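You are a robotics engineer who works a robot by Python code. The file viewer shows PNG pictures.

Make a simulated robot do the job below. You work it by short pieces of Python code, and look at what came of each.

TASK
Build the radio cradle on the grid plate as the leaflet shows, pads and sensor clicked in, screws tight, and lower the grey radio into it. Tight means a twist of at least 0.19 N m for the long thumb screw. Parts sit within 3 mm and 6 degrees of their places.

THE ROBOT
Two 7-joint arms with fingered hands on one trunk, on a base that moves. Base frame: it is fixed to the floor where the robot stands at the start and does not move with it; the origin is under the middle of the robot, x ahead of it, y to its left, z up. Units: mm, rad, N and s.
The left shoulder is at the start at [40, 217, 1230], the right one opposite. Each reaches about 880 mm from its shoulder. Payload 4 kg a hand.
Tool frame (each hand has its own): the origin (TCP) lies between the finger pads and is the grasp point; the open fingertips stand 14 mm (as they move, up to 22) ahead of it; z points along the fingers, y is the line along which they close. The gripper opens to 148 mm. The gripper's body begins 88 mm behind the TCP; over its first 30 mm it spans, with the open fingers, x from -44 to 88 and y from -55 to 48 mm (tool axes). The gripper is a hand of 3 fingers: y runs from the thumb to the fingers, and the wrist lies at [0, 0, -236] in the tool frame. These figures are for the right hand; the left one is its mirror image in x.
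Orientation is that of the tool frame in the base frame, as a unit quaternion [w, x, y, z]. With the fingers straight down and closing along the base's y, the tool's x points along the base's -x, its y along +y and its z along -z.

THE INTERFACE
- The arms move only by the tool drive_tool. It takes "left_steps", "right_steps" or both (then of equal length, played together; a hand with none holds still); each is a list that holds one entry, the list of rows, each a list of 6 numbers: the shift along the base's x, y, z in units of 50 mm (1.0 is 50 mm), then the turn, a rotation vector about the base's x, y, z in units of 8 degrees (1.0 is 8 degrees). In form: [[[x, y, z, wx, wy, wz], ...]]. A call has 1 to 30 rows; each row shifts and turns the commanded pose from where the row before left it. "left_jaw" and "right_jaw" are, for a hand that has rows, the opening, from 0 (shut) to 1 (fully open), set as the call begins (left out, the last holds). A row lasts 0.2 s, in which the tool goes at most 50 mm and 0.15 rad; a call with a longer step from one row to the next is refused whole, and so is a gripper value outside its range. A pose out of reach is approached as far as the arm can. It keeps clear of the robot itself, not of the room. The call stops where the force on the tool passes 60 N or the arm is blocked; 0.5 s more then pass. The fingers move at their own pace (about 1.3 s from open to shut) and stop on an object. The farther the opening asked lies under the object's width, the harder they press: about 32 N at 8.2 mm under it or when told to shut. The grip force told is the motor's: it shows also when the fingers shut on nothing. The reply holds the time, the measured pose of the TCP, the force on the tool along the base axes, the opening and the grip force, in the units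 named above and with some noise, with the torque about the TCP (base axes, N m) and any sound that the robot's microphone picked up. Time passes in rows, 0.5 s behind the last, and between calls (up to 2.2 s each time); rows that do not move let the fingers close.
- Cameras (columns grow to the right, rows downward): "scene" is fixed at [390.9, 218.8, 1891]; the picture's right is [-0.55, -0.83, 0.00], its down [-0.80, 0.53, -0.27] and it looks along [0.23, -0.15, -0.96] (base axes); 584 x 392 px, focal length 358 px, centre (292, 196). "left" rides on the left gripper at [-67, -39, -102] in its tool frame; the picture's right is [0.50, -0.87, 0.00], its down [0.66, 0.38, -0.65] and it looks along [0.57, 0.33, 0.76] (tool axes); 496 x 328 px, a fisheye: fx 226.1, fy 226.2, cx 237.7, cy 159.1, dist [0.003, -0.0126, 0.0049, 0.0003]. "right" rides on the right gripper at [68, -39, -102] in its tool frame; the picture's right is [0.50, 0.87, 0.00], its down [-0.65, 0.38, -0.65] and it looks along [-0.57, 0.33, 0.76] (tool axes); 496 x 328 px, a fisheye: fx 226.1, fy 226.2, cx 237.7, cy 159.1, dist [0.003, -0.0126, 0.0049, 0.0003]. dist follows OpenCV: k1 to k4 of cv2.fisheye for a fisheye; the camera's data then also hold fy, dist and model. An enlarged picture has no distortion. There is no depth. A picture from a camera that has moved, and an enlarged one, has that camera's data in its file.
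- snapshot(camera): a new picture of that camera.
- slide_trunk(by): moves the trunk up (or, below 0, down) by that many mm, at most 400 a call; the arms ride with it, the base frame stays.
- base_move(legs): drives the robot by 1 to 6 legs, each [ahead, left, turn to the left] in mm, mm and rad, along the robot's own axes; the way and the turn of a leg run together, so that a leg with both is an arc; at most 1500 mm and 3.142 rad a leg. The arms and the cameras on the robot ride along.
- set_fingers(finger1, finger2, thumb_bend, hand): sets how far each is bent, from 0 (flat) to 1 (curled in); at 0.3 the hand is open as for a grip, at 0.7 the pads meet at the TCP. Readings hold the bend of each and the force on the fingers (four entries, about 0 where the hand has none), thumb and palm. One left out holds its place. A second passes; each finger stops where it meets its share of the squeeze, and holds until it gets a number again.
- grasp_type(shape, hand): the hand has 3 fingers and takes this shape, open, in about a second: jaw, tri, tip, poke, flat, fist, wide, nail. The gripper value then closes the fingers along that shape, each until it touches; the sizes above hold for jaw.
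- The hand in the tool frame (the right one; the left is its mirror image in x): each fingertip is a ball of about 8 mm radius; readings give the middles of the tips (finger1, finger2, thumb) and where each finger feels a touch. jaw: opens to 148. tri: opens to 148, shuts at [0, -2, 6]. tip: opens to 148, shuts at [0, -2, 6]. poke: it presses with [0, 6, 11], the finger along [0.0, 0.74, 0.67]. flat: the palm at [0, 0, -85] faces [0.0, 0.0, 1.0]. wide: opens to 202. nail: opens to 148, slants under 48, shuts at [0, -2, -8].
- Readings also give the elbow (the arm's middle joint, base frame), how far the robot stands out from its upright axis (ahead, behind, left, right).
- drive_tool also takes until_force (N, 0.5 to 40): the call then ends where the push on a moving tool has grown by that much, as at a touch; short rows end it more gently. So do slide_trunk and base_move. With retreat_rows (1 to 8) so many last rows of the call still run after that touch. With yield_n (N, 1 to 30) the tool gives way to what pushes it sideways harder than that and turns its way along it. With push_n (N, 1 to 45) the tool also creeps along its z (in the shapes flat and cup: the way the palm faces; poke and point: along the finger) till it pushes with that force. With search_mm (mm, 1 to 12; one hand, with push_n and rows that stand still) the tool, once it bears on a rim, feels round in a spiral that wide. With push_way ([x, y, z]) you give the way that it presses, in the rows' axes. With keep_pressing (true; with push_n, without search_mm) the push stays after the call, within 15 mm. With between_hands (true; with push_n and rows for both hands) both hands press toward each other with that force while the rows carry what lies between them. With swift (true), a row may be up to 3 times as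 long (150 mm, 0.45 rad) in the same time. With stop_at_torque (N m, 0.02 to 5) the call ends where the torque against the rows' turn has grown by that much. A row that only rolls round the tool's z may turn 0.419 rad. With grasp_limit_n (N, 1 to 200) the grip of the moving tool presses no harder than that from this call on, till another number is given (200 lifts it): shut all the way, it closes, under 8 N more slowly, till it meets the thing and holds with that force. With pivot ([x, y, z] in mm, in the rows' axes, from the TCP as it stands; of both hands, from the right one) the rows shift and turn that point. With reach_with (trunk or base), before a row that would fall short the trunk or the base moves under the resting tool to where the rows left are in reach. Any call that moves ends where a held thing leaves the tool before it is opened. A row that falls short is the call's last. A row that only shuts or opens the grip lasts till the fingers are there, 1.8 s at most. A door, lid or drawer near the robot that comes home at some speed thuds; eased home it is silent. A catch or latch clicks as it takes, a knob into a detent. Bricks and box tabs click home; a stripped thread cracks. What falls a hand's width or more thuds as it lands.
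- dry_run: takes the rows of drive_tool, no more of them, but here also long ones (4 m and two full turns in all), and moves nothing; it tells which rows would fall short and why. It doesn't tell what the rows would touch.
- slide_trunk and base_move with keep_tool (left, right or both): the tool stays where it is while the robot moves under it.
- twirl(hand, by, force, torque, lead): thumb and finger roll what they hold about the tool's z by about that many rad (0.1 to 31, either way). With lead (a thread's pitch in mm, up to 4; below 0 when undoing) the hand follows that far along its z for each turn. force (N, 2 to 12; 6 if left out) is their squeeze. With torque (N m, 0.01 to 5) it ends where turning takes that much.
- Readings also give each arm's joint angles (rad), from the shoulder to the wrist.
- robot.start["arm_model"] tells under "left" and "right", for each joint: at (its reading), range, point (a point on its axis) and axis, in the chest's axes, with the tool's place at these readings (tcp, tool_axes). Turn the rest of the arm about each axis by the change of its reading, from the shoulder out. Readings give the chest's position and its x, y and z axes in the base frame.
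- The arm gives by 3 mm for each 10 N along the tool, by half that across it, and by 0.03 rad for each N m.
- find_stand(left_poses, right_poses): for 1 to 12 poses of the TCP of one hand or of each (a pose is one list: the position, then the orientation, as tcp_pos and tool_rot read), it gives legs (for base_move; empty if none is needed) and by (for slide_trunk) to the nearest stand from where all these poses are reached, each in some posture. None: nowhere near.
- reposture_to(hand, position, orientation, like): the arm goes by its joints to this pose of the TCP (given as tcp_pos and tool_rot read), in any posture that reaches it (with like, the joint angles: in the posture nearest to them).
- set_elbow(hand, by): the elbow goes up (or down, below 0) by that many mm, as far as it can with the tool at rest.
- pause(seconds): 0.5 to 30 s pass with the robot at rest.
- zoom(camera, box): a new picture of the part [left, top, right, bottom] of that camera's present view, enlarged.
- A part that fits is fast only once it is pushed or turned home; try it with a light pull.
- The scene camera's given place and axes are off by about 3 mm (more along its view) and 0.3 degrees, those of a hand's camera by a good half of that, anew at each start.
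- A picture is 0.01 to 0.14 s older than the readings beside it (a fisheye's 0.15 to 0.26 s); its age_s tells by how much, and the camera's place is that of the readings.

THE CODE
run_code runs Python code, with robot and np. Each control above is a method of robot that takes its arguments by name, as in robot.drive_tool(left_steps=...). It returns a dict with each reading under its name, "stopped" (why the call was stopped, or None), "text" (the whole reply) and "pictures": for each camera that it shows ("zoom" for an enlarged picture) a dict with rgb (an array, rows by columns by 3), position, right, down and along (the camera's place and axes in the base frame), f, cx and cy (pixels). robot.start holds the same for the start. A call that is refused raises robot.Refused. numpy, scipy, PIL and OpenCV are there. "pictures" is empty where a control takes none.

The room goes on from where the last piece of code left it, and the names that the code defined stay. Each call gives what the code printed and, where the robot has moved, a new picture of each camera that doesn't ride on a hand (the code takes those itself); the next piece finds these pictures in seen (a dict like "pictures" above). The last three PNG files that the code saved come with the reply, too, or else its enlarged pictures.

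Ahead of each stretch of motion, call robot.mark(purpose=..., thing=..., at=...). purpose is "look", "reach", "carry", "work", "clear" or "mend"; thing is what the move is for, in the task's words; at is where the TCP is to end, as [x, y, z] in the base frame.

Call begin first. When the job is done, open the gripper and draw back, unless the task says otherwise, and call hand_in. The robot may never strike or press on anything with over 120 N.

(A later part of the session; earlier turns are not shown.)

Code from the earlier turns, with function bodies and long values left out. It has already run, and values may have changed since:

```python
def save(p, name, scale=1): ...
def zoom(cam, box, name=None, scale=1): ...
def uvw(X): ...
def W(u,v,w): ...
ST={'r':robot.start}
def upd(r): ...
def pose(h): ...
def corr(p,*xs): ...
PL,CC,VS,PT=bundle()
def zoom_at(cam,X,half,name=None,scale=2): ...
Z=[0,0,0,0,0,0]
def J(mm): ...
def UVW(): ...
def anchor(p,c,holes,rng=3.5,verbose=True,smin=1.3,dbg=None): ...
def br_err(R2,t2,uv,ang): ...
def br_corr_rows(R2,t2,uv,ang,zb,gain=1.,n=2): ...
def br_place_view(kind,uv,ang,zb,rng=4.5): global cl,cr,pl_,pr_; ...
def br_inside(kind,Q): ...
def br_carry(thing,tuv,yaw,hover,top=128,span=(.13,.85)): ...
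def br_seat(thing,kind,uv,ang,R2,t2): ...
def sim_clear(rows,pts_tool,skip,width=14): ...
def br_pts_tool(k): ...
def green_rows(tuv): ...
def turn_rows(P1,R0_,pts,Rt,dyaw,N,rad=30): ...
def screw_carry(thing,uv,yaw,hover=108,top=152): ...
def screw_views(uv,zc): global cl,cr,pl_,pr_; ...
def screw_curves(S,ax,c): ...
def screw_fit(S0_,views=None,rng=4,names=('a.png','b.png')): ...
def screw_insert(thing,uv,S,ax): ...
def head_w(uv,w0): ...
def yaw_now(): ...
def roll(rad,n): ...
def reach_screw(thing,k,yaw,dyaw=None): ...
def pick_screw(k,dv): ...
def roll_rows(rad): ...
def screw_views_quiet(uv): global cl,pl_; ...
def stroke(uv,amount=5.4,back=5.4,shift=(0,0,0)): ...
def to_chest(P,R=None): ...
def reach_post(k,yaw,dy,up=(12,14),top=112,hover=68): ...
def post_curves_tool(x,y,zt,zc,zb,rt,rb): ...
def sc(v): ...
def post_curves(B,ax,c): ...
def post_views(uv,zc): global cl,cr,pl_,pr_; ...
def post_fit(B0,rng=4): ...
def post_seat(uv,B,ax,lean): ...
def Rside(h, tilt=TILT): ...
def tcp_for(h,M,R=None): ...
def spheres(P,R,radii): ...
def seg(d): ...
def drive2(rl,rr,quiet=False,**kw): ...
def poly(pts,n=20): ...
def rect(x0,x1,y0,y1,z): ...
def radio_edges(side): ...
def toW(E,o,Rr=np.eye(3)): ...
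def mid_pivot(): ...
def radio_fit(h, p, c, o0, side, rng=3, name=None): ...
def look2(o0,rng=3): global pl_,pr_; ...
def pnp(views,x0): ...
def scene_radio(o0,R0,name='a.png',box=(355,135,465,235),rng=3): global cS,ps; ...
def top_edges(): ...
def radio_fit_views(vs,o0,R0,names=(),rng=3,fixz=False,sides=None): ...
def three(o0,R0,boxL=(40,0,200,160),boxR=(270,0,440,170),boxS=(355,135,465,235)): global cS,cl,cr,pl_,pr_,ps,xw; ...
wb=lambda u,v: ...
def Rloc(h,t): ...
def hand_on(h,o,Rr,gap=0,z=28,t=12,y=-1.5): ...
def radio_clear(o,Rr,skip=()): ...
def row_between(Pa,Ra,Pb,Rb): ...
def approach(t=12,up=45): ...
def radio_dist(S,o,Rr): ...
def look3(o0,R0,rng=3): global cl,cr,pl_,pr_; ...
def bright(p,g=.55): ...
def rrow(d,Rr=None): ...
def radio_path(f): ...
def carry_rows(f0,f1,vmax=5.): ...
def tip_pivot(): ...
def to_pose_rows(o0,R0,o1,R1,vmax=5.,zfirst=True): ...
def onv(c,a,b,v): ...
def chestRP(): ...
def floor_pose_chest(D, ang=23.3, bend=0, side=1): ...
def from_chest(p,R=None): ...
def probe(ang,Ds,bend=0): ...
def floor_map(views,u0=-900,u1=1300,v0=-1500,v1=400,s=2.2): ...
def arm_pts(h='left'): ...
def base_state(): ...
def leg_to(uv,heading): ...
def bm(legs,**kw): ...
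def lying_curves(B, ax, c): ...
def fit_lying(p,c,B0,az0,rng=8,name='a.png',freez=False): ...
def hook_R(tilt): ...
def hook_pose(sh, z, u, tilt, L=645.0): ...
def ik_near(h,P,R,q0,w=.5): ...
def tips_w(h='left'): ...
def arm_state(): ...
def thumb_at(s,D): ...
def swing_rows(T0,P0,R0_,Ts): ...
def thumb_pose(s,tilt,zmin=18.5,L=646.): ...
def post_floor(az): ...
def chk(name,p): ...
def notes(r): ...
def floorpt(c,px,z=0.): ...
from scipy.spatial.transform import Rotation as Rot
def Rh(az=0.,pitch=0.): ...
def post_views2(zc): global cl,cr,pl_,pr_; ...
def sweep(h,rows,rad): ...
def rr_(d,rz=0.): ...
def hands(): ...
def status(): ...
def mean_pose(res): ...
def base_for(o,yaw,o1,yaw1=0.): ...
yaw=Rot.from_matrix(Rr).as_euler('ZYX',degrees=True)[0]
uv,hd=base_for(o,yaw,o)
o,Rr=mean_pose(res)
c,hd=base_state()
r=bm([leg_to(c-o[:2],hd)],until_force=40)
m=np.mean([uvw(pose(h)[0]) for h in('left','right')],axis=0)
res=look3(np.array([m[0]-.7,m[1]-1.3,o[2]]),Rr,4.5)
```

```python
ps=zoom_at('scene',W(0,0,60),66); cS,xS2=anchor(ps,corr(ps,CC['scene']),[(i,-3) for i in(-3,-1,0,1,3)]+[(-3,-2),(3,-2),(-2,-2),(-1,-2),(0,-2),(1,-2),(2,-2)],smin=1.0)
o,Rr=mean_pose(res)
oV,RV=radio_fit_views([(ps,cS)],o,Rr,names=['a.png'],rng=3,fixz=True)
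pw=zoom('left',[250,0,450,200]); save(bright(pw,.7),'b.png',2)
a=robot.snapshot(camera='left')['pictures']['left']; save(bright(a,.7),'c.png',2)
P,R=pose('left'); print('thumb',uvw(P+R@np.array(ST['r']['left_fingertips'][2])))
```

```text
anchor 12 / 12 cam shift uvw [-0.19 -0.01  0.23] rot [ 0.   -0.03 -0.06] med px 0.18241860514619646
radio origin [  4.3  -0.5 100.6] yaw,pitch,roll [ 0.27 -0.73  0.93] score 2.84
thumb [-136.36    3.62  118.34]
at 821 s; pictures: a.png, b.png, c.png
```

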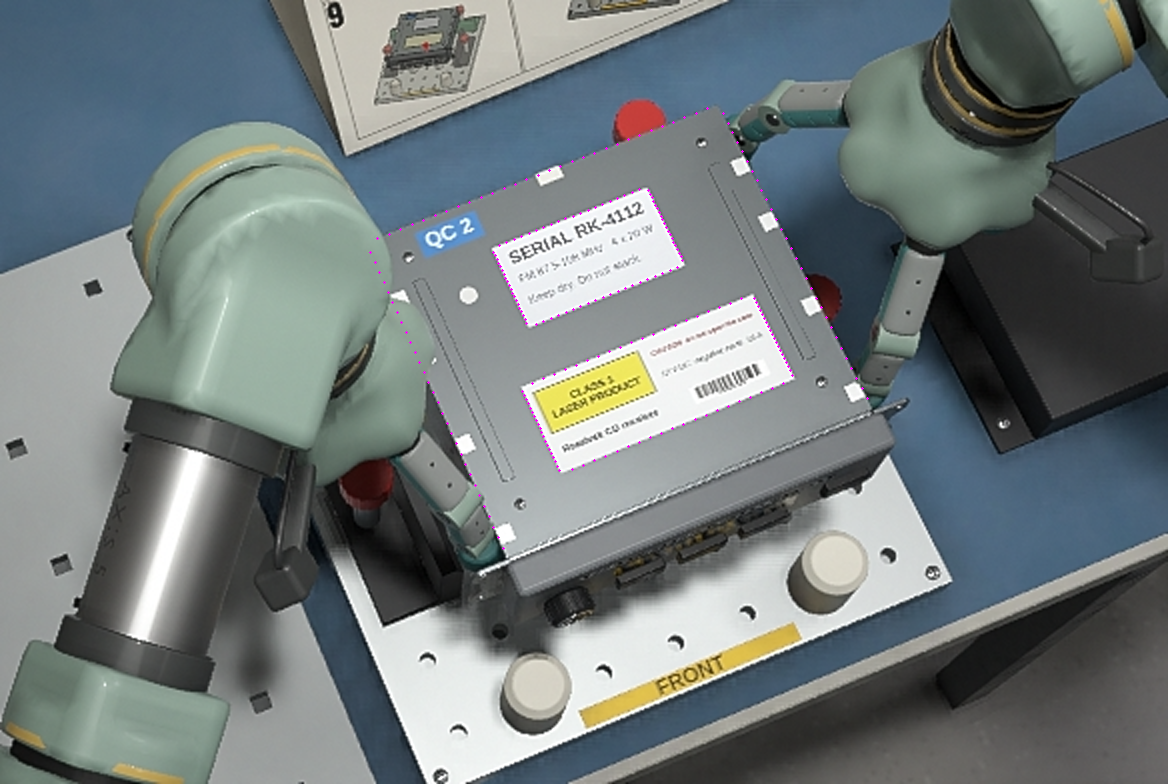

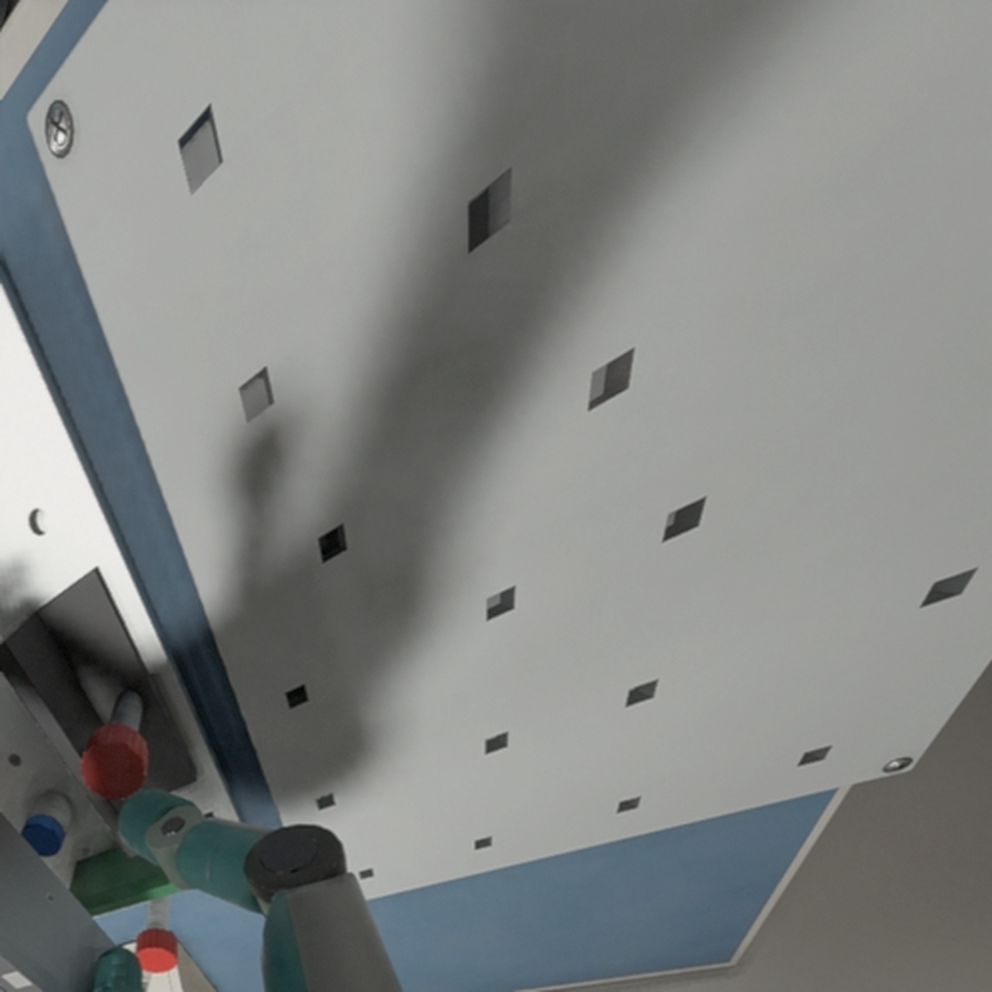

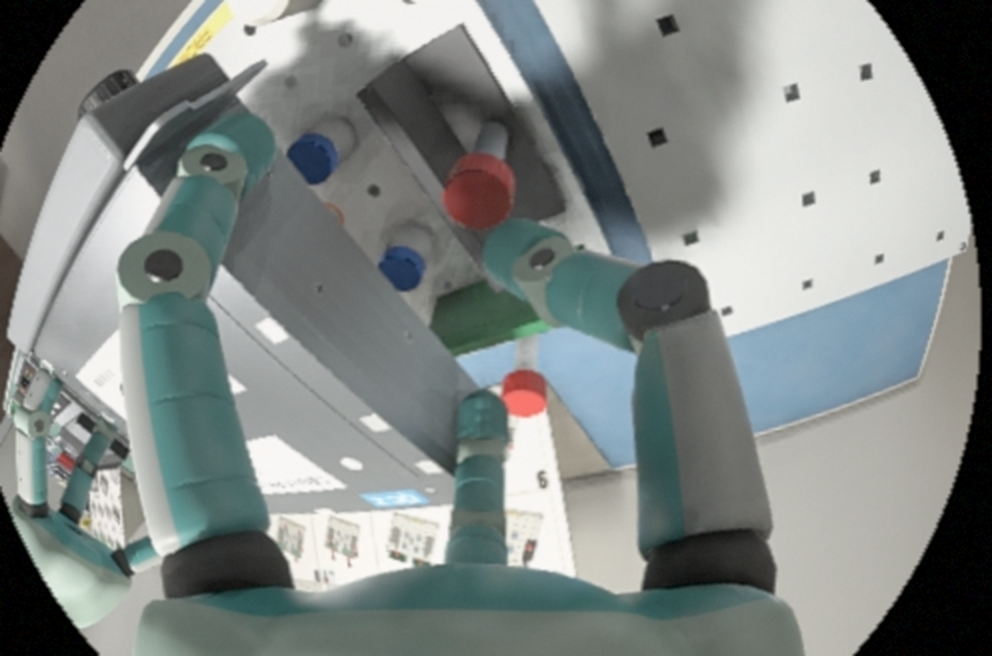

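```python
r=upd(robot.slide_trunk(by=-26)); status()
assert r['stopped'] is None
def nudge(d,rot=(0,0,0),n=4,push=31,**kw):
    # d in uvw mm, rot in degrees about u,v,w
    w=np.ones(n); w[[0,-1]]=.6; w/=w.sum()
    rows=[[*(np.array(d,float)@UVW()*a/50),*(np.array(rot,float)@UVW()*a/8)] for a in w]+[Z]*2
    r=drive2(rows,rows,quiet=True,between_hands=True,push_n=push,pivot=tip_pivot(),**kw); status(); return r
def scene_look(o,Rr):
    global ps,cS
    ps=zoom_at('scene',W(0,0,60),66); cS,_=anchor(ps,corr(ps,CC['scene']),[(i,-3) for i in(-3,-1,0,1,3)]+[(-3,-2),(3,-2)],smin=1.0,verbose=False)
    return radio_fit_views([(ps,cS)],o,Rr,names=['c.png'],rng=3,fixz=True)
r=nudge((-5.0,0.5,0),(-0.8,0.6,-0.25),n=5); hands()
res=look3(np.array([-.5,0,74.6]),np.eye(3),3); o,Rr=mean_pose(res)
oV,RV=scene_look(o,Rr)
P,R=pose('left'); print('thumb',uvw(P+R@np.array(ST['r']['left_fingertips'][2])))
```

```text
left uvw [-124.11    2.39  101.43] F [-28.8  -0.1  -6.6] ff [15.3, 14.3] tips [[-67.5, 30.8, 8.7], [60.6, 29.0, 10.1]]
right uvw [131.05  -2.1  103.93] F [29.4  0.7 -4.5] ff [16.1, 13.4] tips [[62.8, 29.2, 8.4], [-68.4, 32.9, 5.3]]
t 822.4 None []
left uvw [-127.69    4.04  100.13] F [-30.    0.5  -7.4] ff [15.0, 15.6] tips [[-67.5, 30.8, 8.7], [61.2, 28.9, 9.9]]
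right uvw [126.92  -1.78 101.43] F [30.8 -0.3 -5.8] ff [16.7, 14.0] tips [[63.0, 29.6, 6.8], [-68.4, 32.9, 5.3]]
t 824.3 None []
    left bend [0.35, 0.38, 0.68] touch [[-70.8, 37.4, 6.5], [65.2, 37.0, 9.5], None] tilt 7.1 grip 15.8
    right bend [0.37, 0.33, 0.36] touch [[68.0, 36.3, 8.0], [-71.4, 41.5, 9.2], None] tilt 9.2 grip 15.8
radio origin [ 0.2  0.1 74.2] yaw,pitch,roll [ 0.15 -0.55  0.25] score 1.75
   left tips on radio [[-96.9, -63.6, 23.8], [-97.1, 65.0, 19.0]]
radio origin [-2.2  0.6 74. ] yaw,pitch,roll [-0.1   0.75  0.12] score 1.65
   right tips on radio [[96.3, -64.0, 27.6], [97.8, 67.4, 27.7]]
radio origin [-0.4 -0.3 74.1] yaw,pitch,roll [-0.03  0.1   0.18] score 2.93
thumb [-140.27    4.41   92.8 ]
at 824 s; pictures: scene, a.png, b.png, c.png
```

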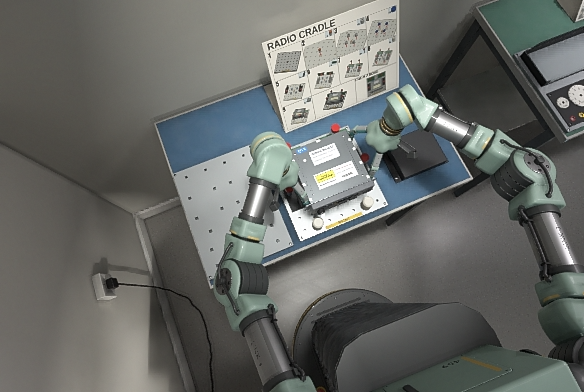

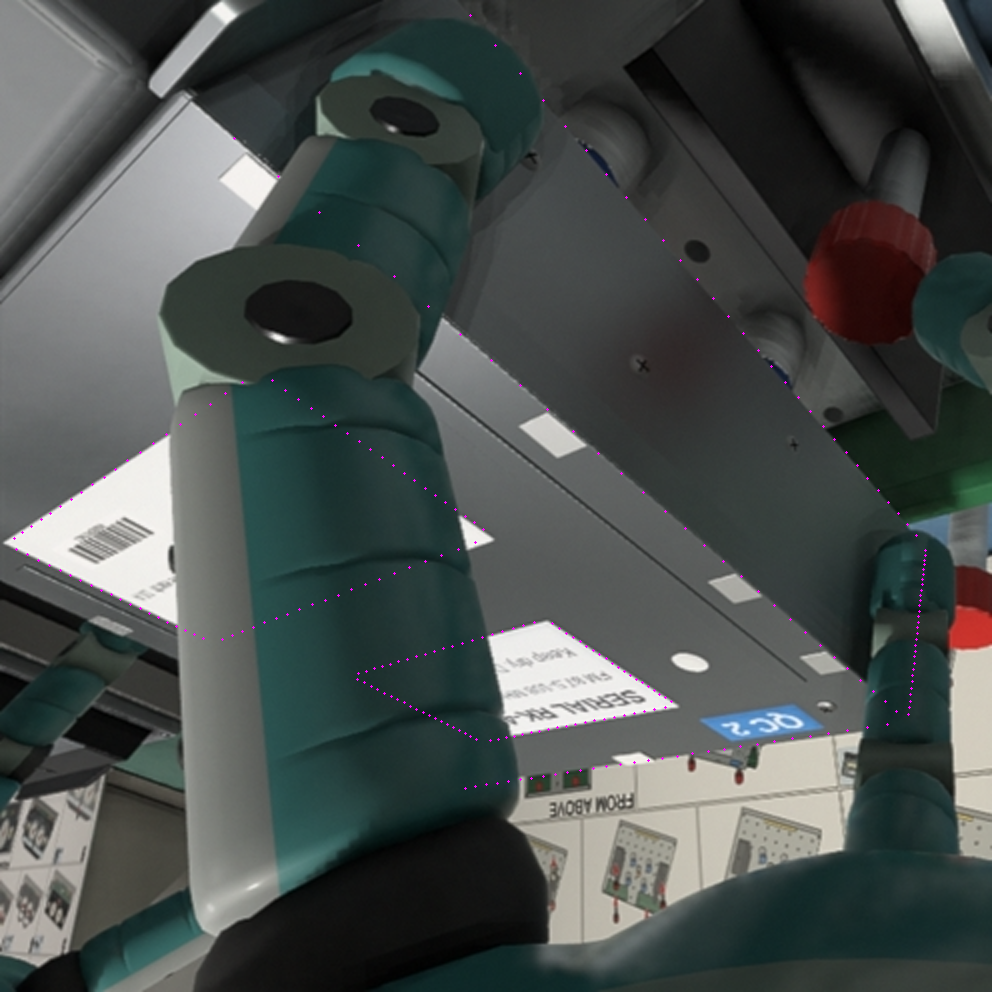

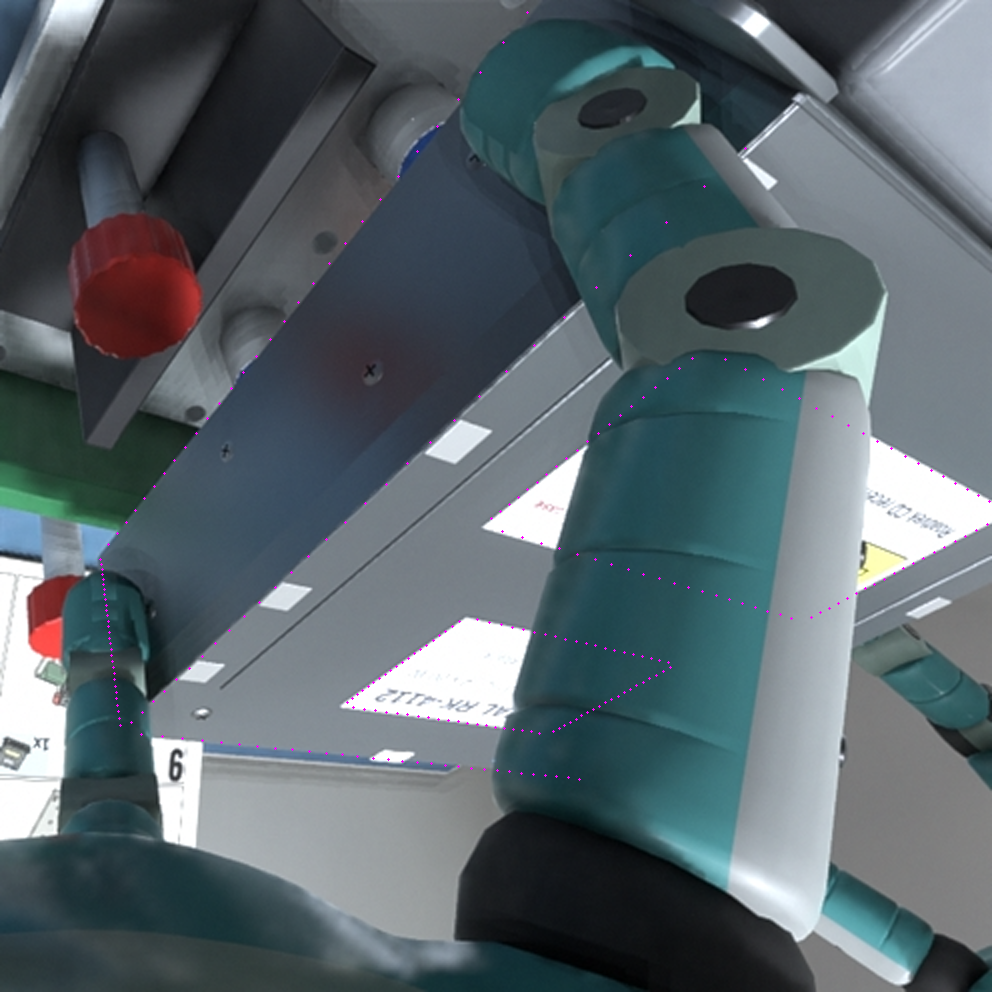

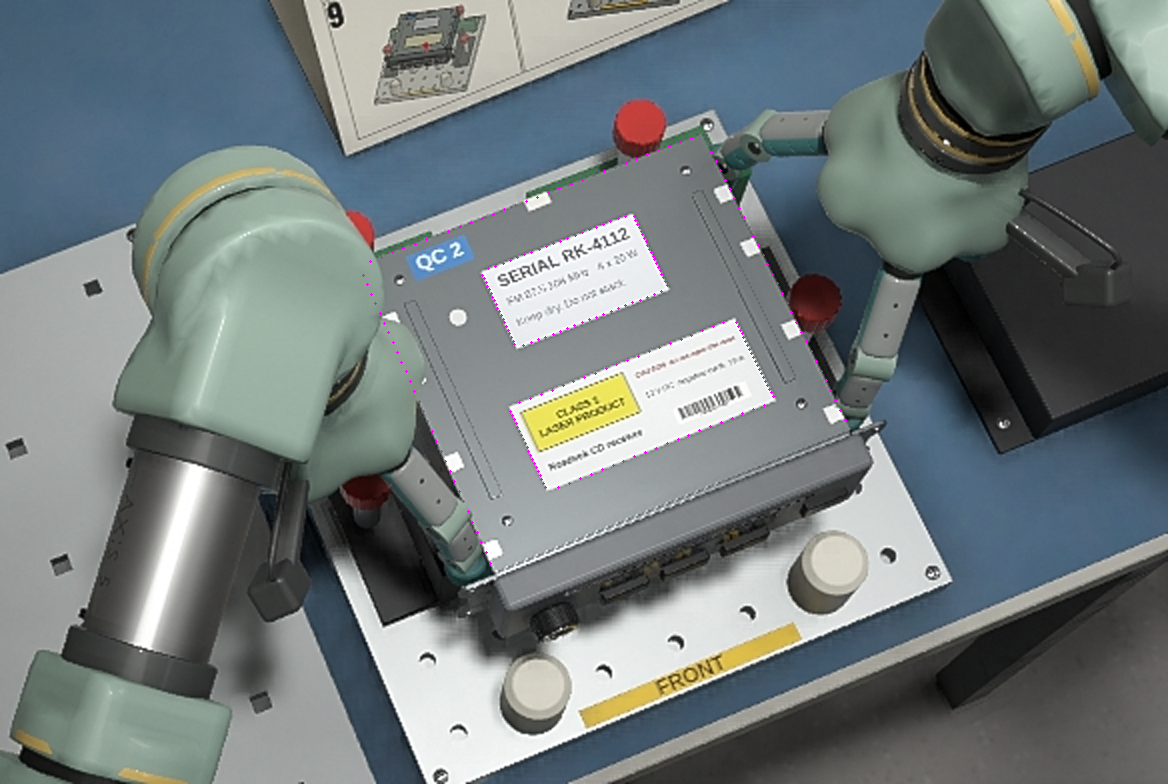

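```python
def lower(by,o,Rr):
    r=upd(robot.slide_trunk(by=-by)); status(); hands(); print('thumb forces',r['left_finger forces'][2:])
    res=look3(o-[0,0,by],Rr,3); o,Rr=mean_pose(res); scene_look(o,Rr); return res,o,Rr
res,o,Rr=lower(14,o,Rr)
```

```text
left uvw [-127.99    5.61   88.53] F [-31.7   0.4  -5.9] ff [15.7, 15.5] tips [[-67.5, 30.8, 8.7], [59.7, 29.2, 9.6]]
right uvw [126.05  -1.54  88.83] F [30.4 -0.4 -5.8] ff [16.6, 14.6] tips [[63.0, 29.6, 6.8], [-68.4, 32.9, 5.3]]
t 825.3 None []
    left bend [0.35, 0.38, 0.68] touch [[-70.5, 37.5, 7.0], [64.8, 37.3, 10.3], None] tilt 7.1 grip 15.5
    right bend [0.37, 0.33, 0.36] touch [[68.2, 35.3, 8.0], [-72.4, 39.9, 9.4], None] tilt 9.2 grip 15.8
thumb forces [0.0, 0.0, 0.2, 0.1]
radio origin [-0.1 -0.7 61. ] yaw,pitch,roll [ 0.06 -0.54  0.02] score 1.75
   left tips on radio [[-96.8, -61.5, 25.0], [-96.7, 65.6, 21.4]]
radio origin [-4.1  0.4 60.6] yaw,pitch,roll [-0.68  0.84  0.4 ] score 1.62
   right tips on radio [[97.9, -62.5, 28.9], [98.0, 69.0, 28.4]]
radio origin [-1.  -0.2 60.8] yaw,pitch,roll [0.1  0.15 0.21] score 2.87
at 825 s; pictures: scene, a.png, b.png, c.png
```

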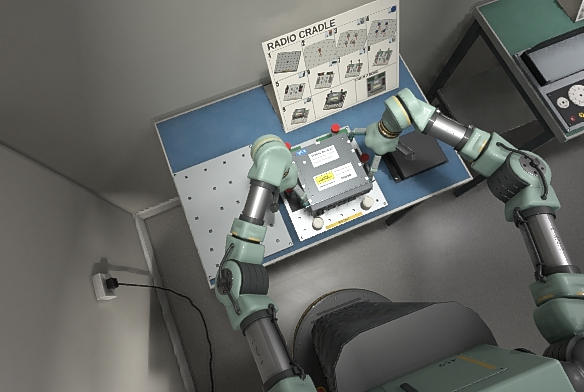

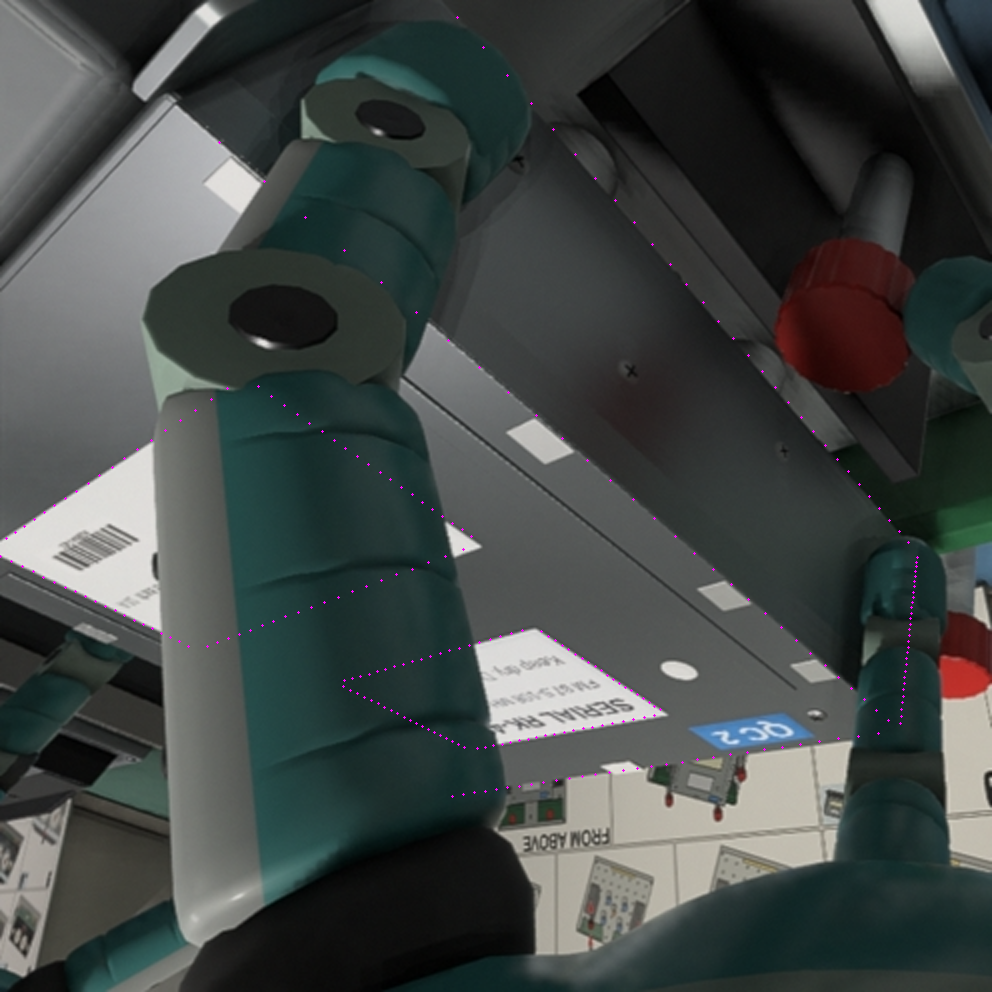

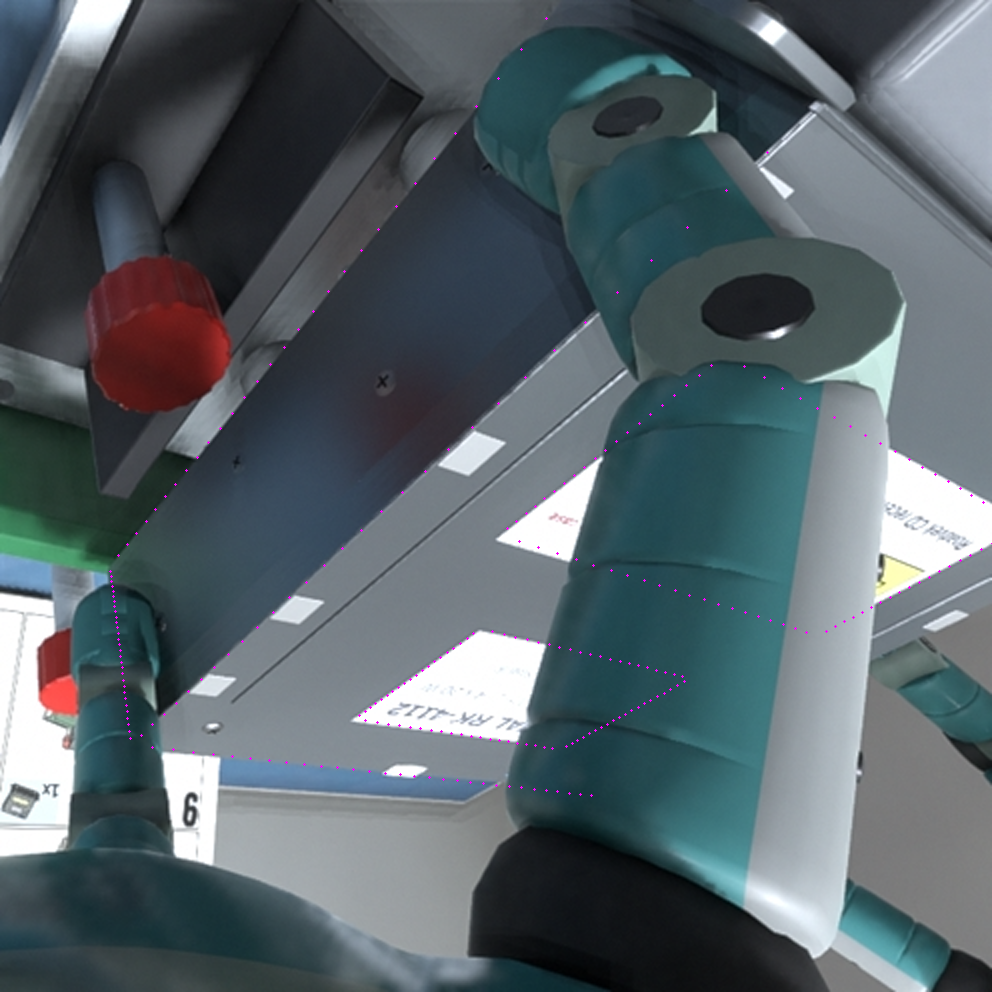

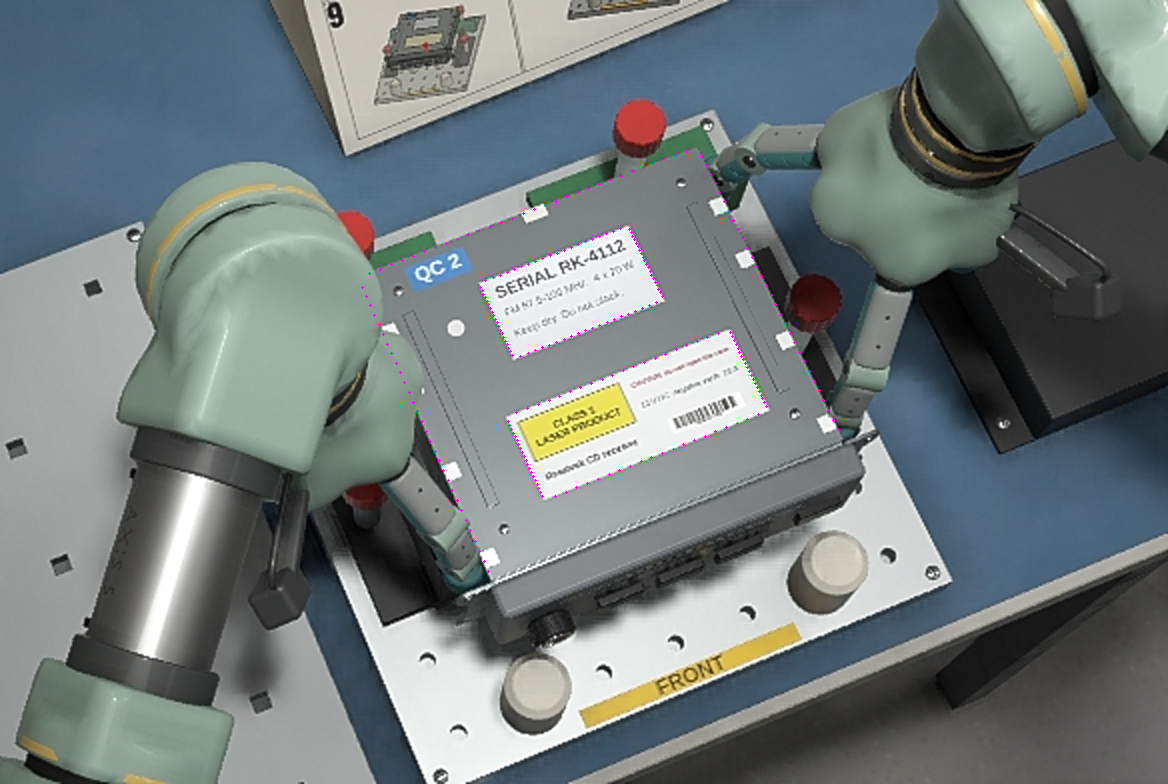

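```python
res,o,Rr=lower(13,o,Rr)
```

```text
left uvw [-128.77    3.84   75.83] F [-31.4   0.8  -7. ] ff [15.4, 15.6] tips [[-67.5, 30.8, 8.7], [61.2, 29.0, 10.4]]
right uvw [126.56   0.09  75.03] F [30.3 -0.8 -4.6] ff [16.9, 14.1] tips [[63.0, 29.6, 6.8], [-68.4, 32.9, 5.3]]
t 826.3 None []
    left bend [0.35, 0.38, 0.68] touch [[-71.8, 38.9, 7.0], [65.3, 37.6, 9.9], None] tilt 7.0 grip 15.9
    right bend [0.37, 0.33, 0.36] touch [[68.1, 36.2, 7.4], [-71.7, 41.0, 9.1], None] tilt 9.2 grip 15.2
thumb forces [0.1, 0.1, 0.2, 0.0]
radio origin [ 0.7  0.5 47.2] yaw,pitch,roll [ 0.56 -0.72  0.65] score 1.67
   left tips on radio [[-98.8, -63.3, 27.1], [-97.9, 65.3, 21.2]]
radio origin [-2.6  0.2 47.3] yaw,pitch,roll [-0.06  0.76  0.1 ] score 1.72
   right tips on radio [[96.4, -61.9, 27.9], [97.7, 69.5, 28.1]]
radio origin [-1.  -0.  47.2] yaw,pitch,roll [0.22 0.02 0.38] score 2.89
at 826 s; pictures: scene, a.png, b.png, c.png
```

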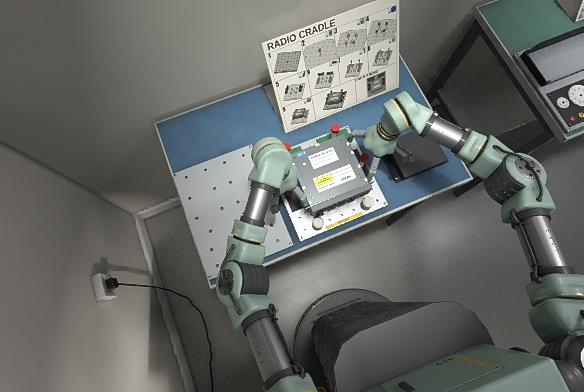

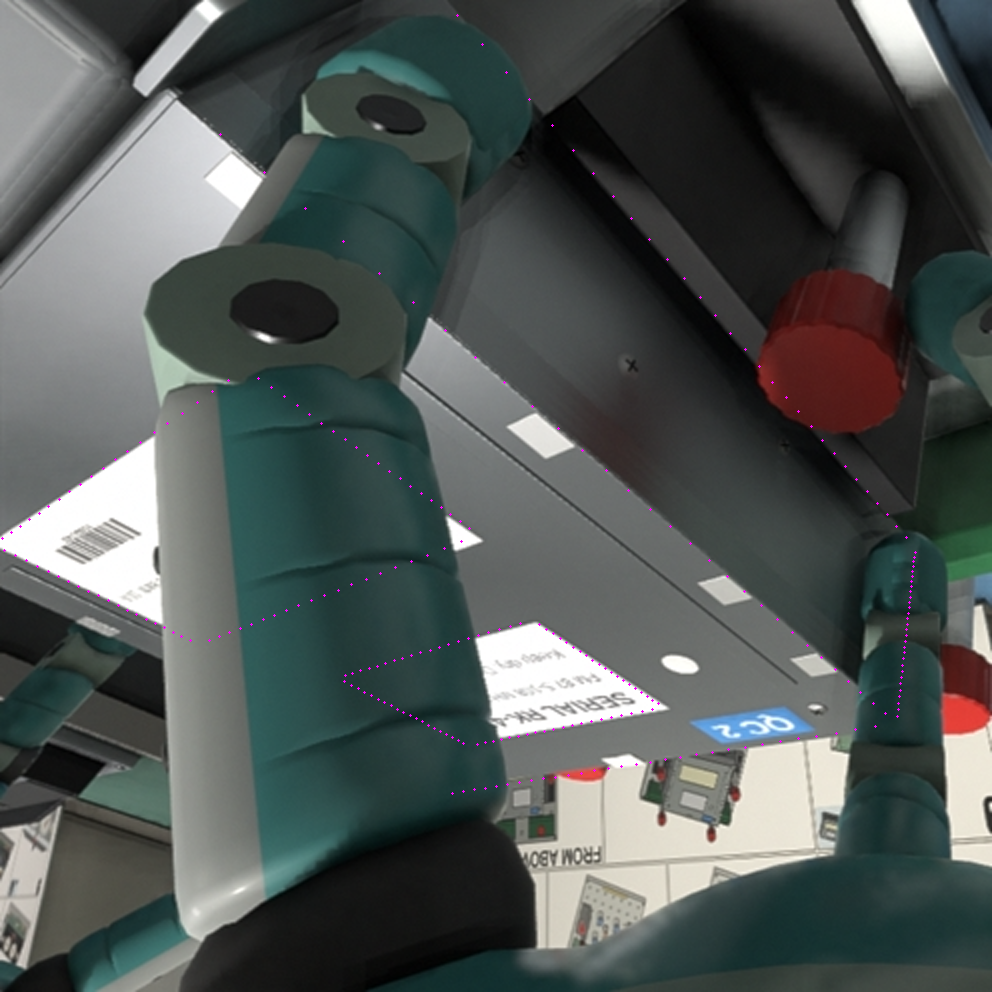

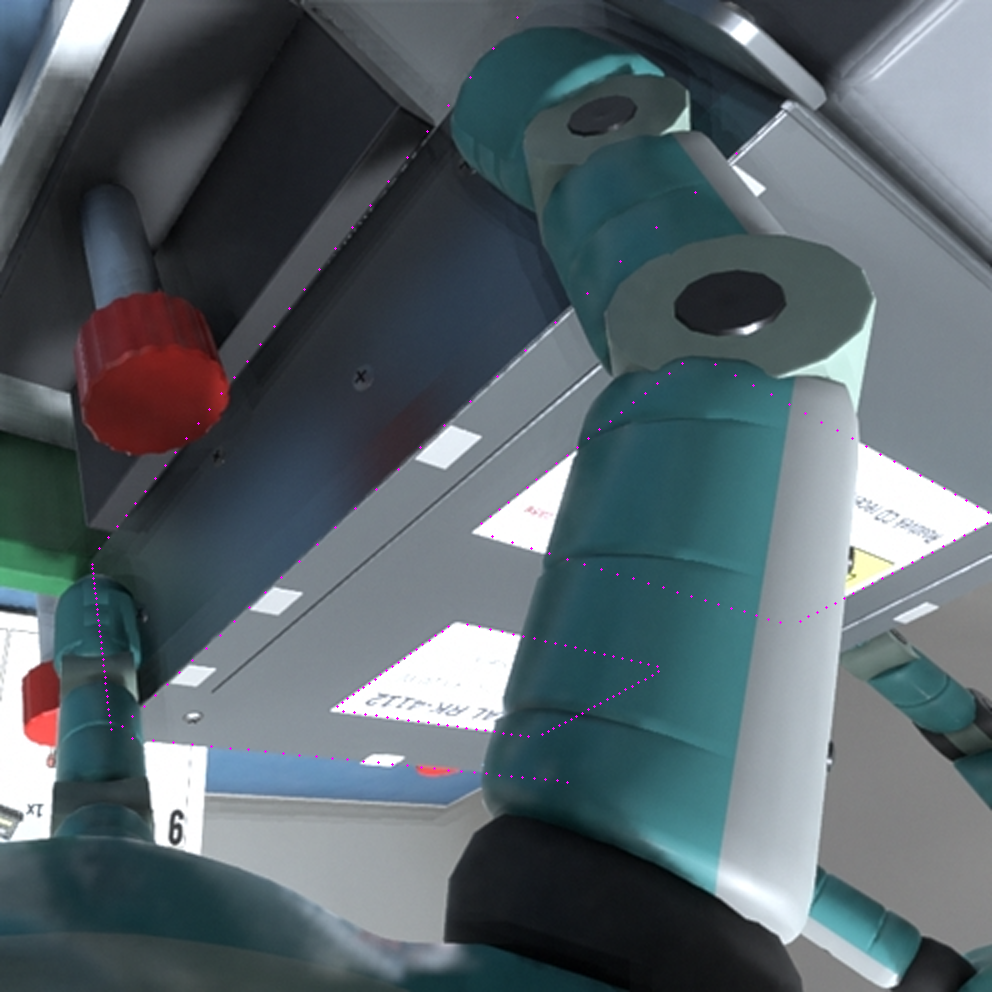

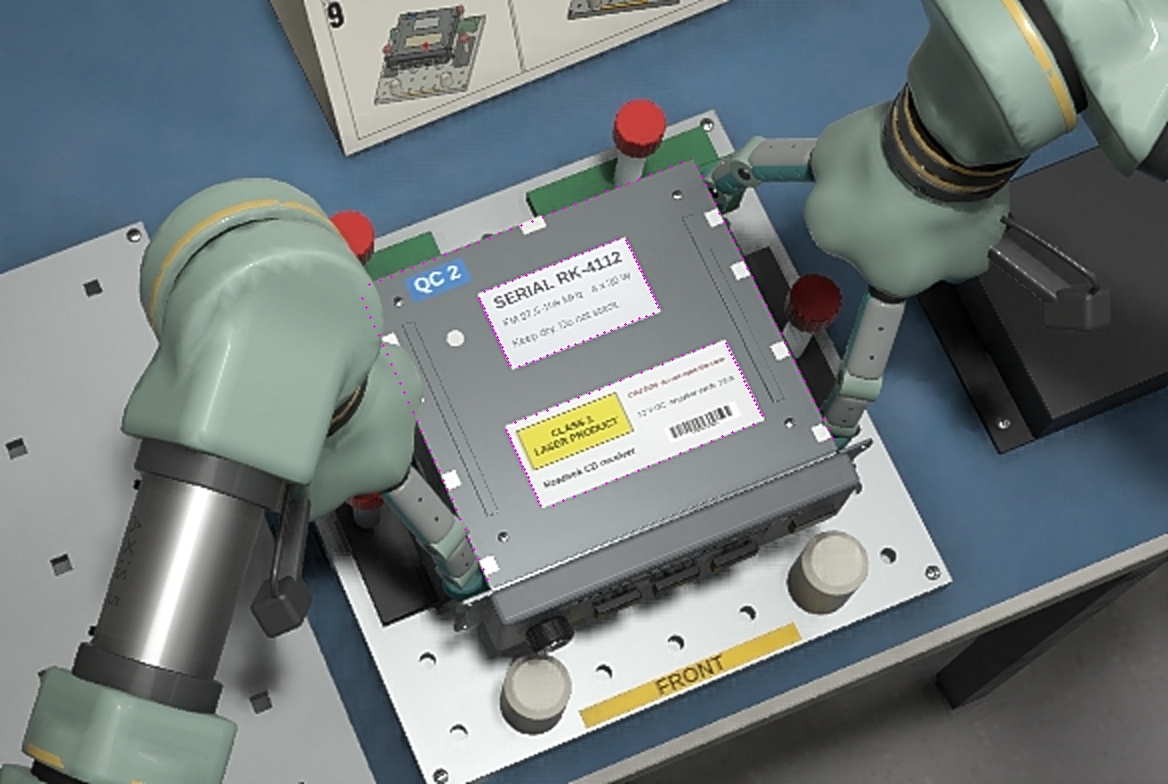

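```python
res,o,Rr=lower(11,o,Rr)
```

```text
left uvw [-128.9     4.52   63.33] F [-29.5   0.6  -6.9] ff [15.6, 15.4] tips [[-67.5, 30.8, 8.7], [61.2, 29.0, 10.4]]
right uvw [126.93  -1.88  63.33] F [30.9  0.1 -5.5] ff [16.3, 14.5] tips [[63.0, 29.6, 6.8], [-68.4, 32.9, 5.3]]
t 827.2 None []
    left bend [0.35, 0.38, 0.68] touch [[-71.3, 38.2, 7.4], [63.7, 37.0, 10.5], None] tilt 7.2 grip 15.1
    right bend [0.37, 0.33, 0.36] touch [[68.0, 37.0, 7.9], [-72.0, 40.8, 8.7], None] tilt 9.2 grip 15.7
thumb forces [0.0, 0.1, 0.1, 0.0]
radio origin [ 2.3  0.6 35.5] yaw,pitch,roll [-0.39 -0.77  0.33] score 1.56
   left tips on radio [[-99.4, -64.5, 25.9], [-100.7, 64.1, 21.0]]
radio origin [-2.8  0.1 36.8] yaw,pitch,roll [-0.43  0.86  0.36] score 1.59
   right tips on radio [[97.3, -62.9, 27.2], [98.0, 68.5, 26.8]]
radio origin [-0.7 -0.4 36.2] yaw,pitch,roll [-0.16  0.05  0.34] score 2.89
at 827 s; pictures: scene, a.png, b.png, c.png
```

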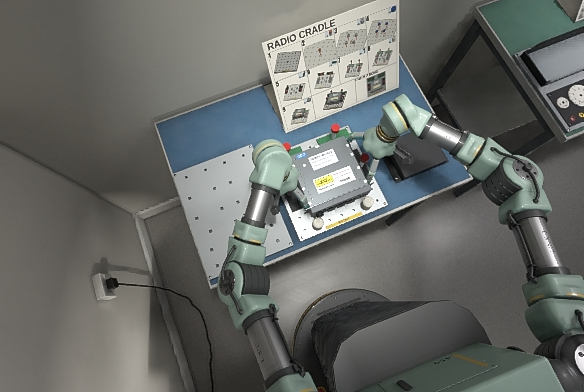

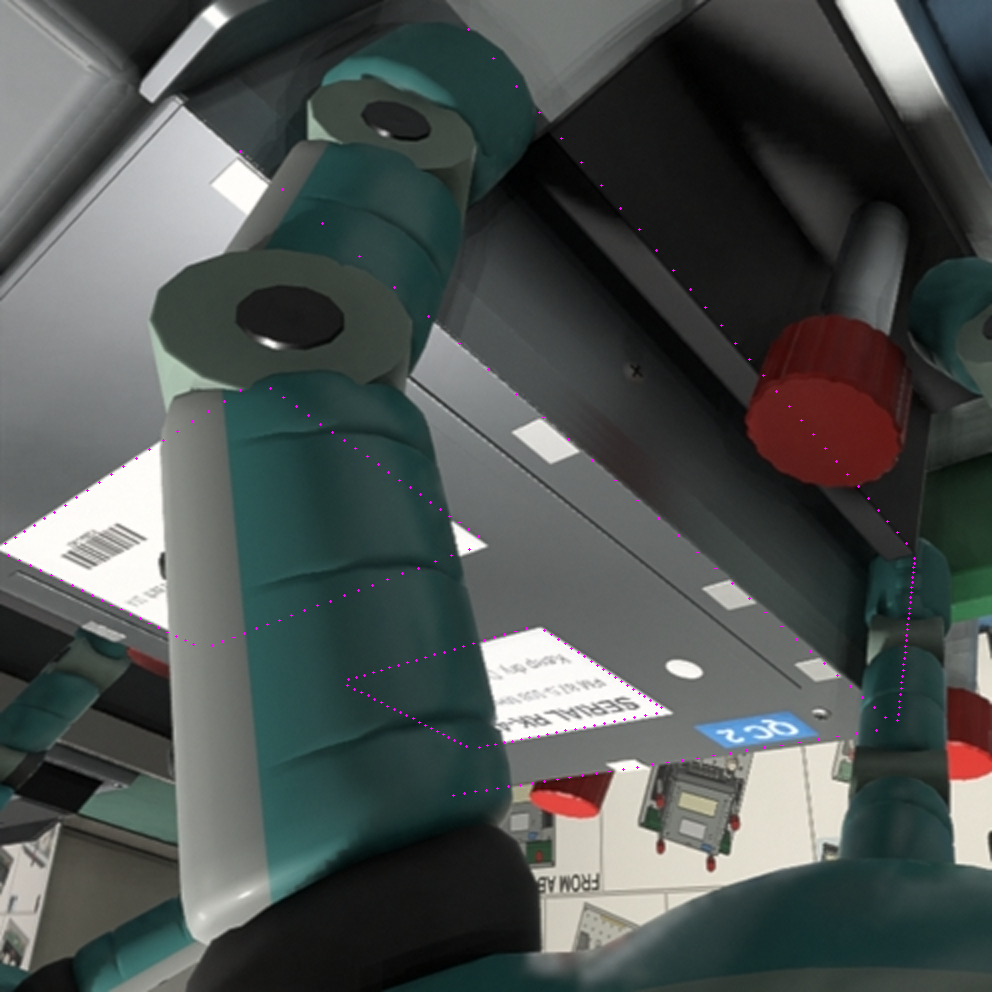

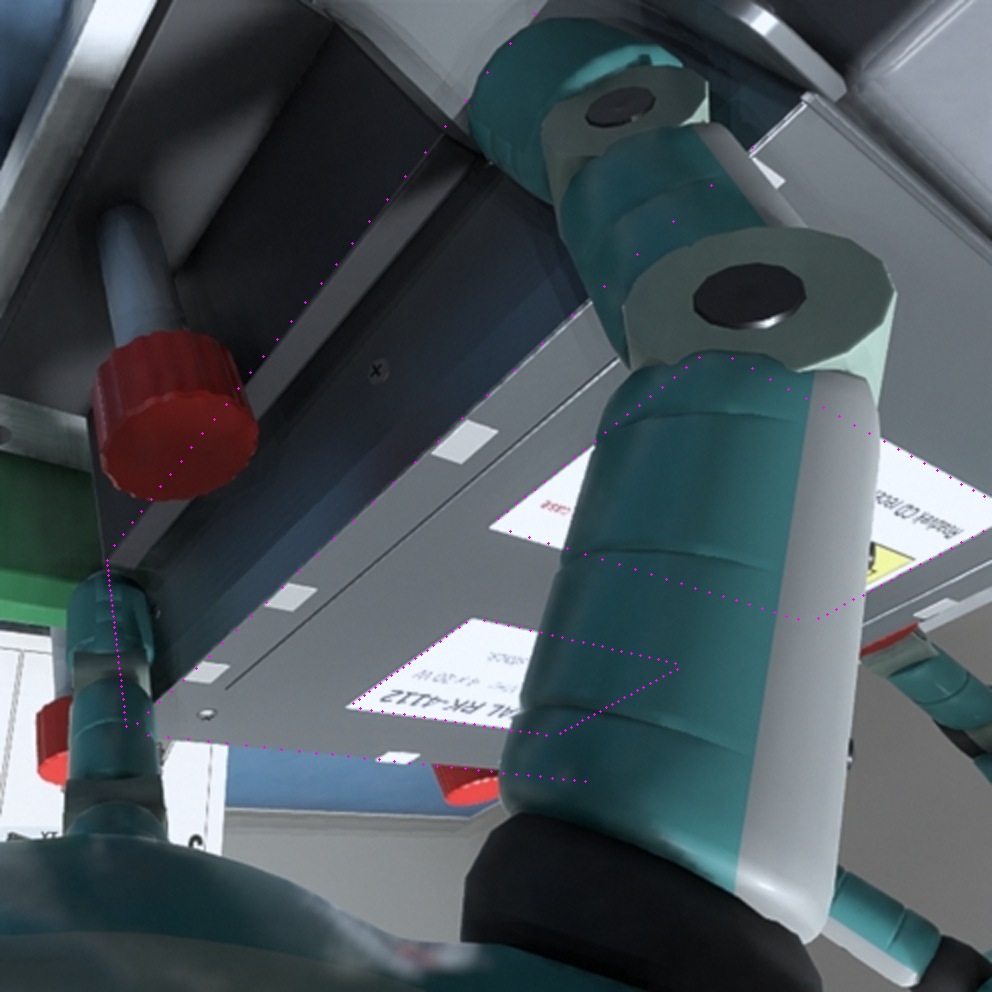

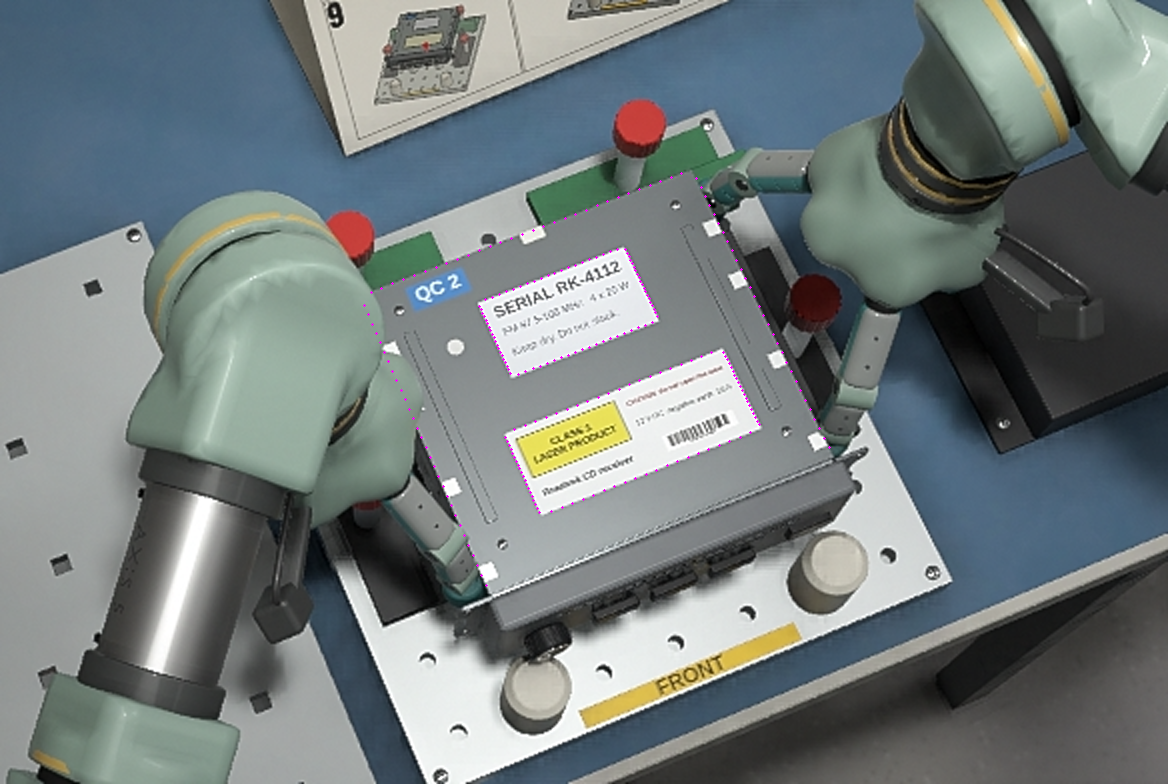

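```python
r=upd(robot.slide_trunk(by=-5)); status(); hands()
Fz=r['left_force'][2]+r['right_force'][2]; print('Fz',Fz)
res=look3(np.array([-.7,-.4,33.5]),Rr,3); o,Rr=mean_pose(res); scene_look(o,Rr)
```

```text
left uvw [-129.95    5.24   59.83] F [-31.4  -0.3  -3.9] ff [15.5, 16.1] tips [[-67.5, 30.8, 8.7], [61.2, 29.0, 10.4]]
right uvw [127.12  -1.23  59.83] F [32.6 -2.5 -1.8] ff [17.0, 14.7] tips [[63.0, 29.6, 6.8], [-68.4, 32.9, 5.3]]
t 827.9 None []
    left bend [0.35, 0.38, 0.68] touch [[-71.4, 38.4, 7.4], [64.8, 37.0, 8.9], None] tilt 7.2 grip 15.9
    right bend [0.37, 0.33, 0.36] touch [[68.2, 36.2, 8.5], [-71.4, 40.6, 9.7], None] tilt 9.2 grip 16.2
Fz -5.7
radio origin [-1.3 -0.  34. ] yaw,pitch,roll [ 0.2  -0.29  0.15] score 1.62
   left tips on radio [[-97.8, -62.2, 22.7], [-97.7, 66.5, 18.5]]
radio origin [-0.5  1.3 33.5] yaw,pitch,roll [-0.24  0.5   0.22] score 1.55
   right tips on radio [[95.0, -63.9, 25.8], [96.2, 67.5, 26.5]]
radio origin [-0.8 -0.5 33.8] yaw,pitch,roll [-0.16  0.1   0.18] score 2.89
at 828 s; pictures: scene, a.png, b.png, c.png
```

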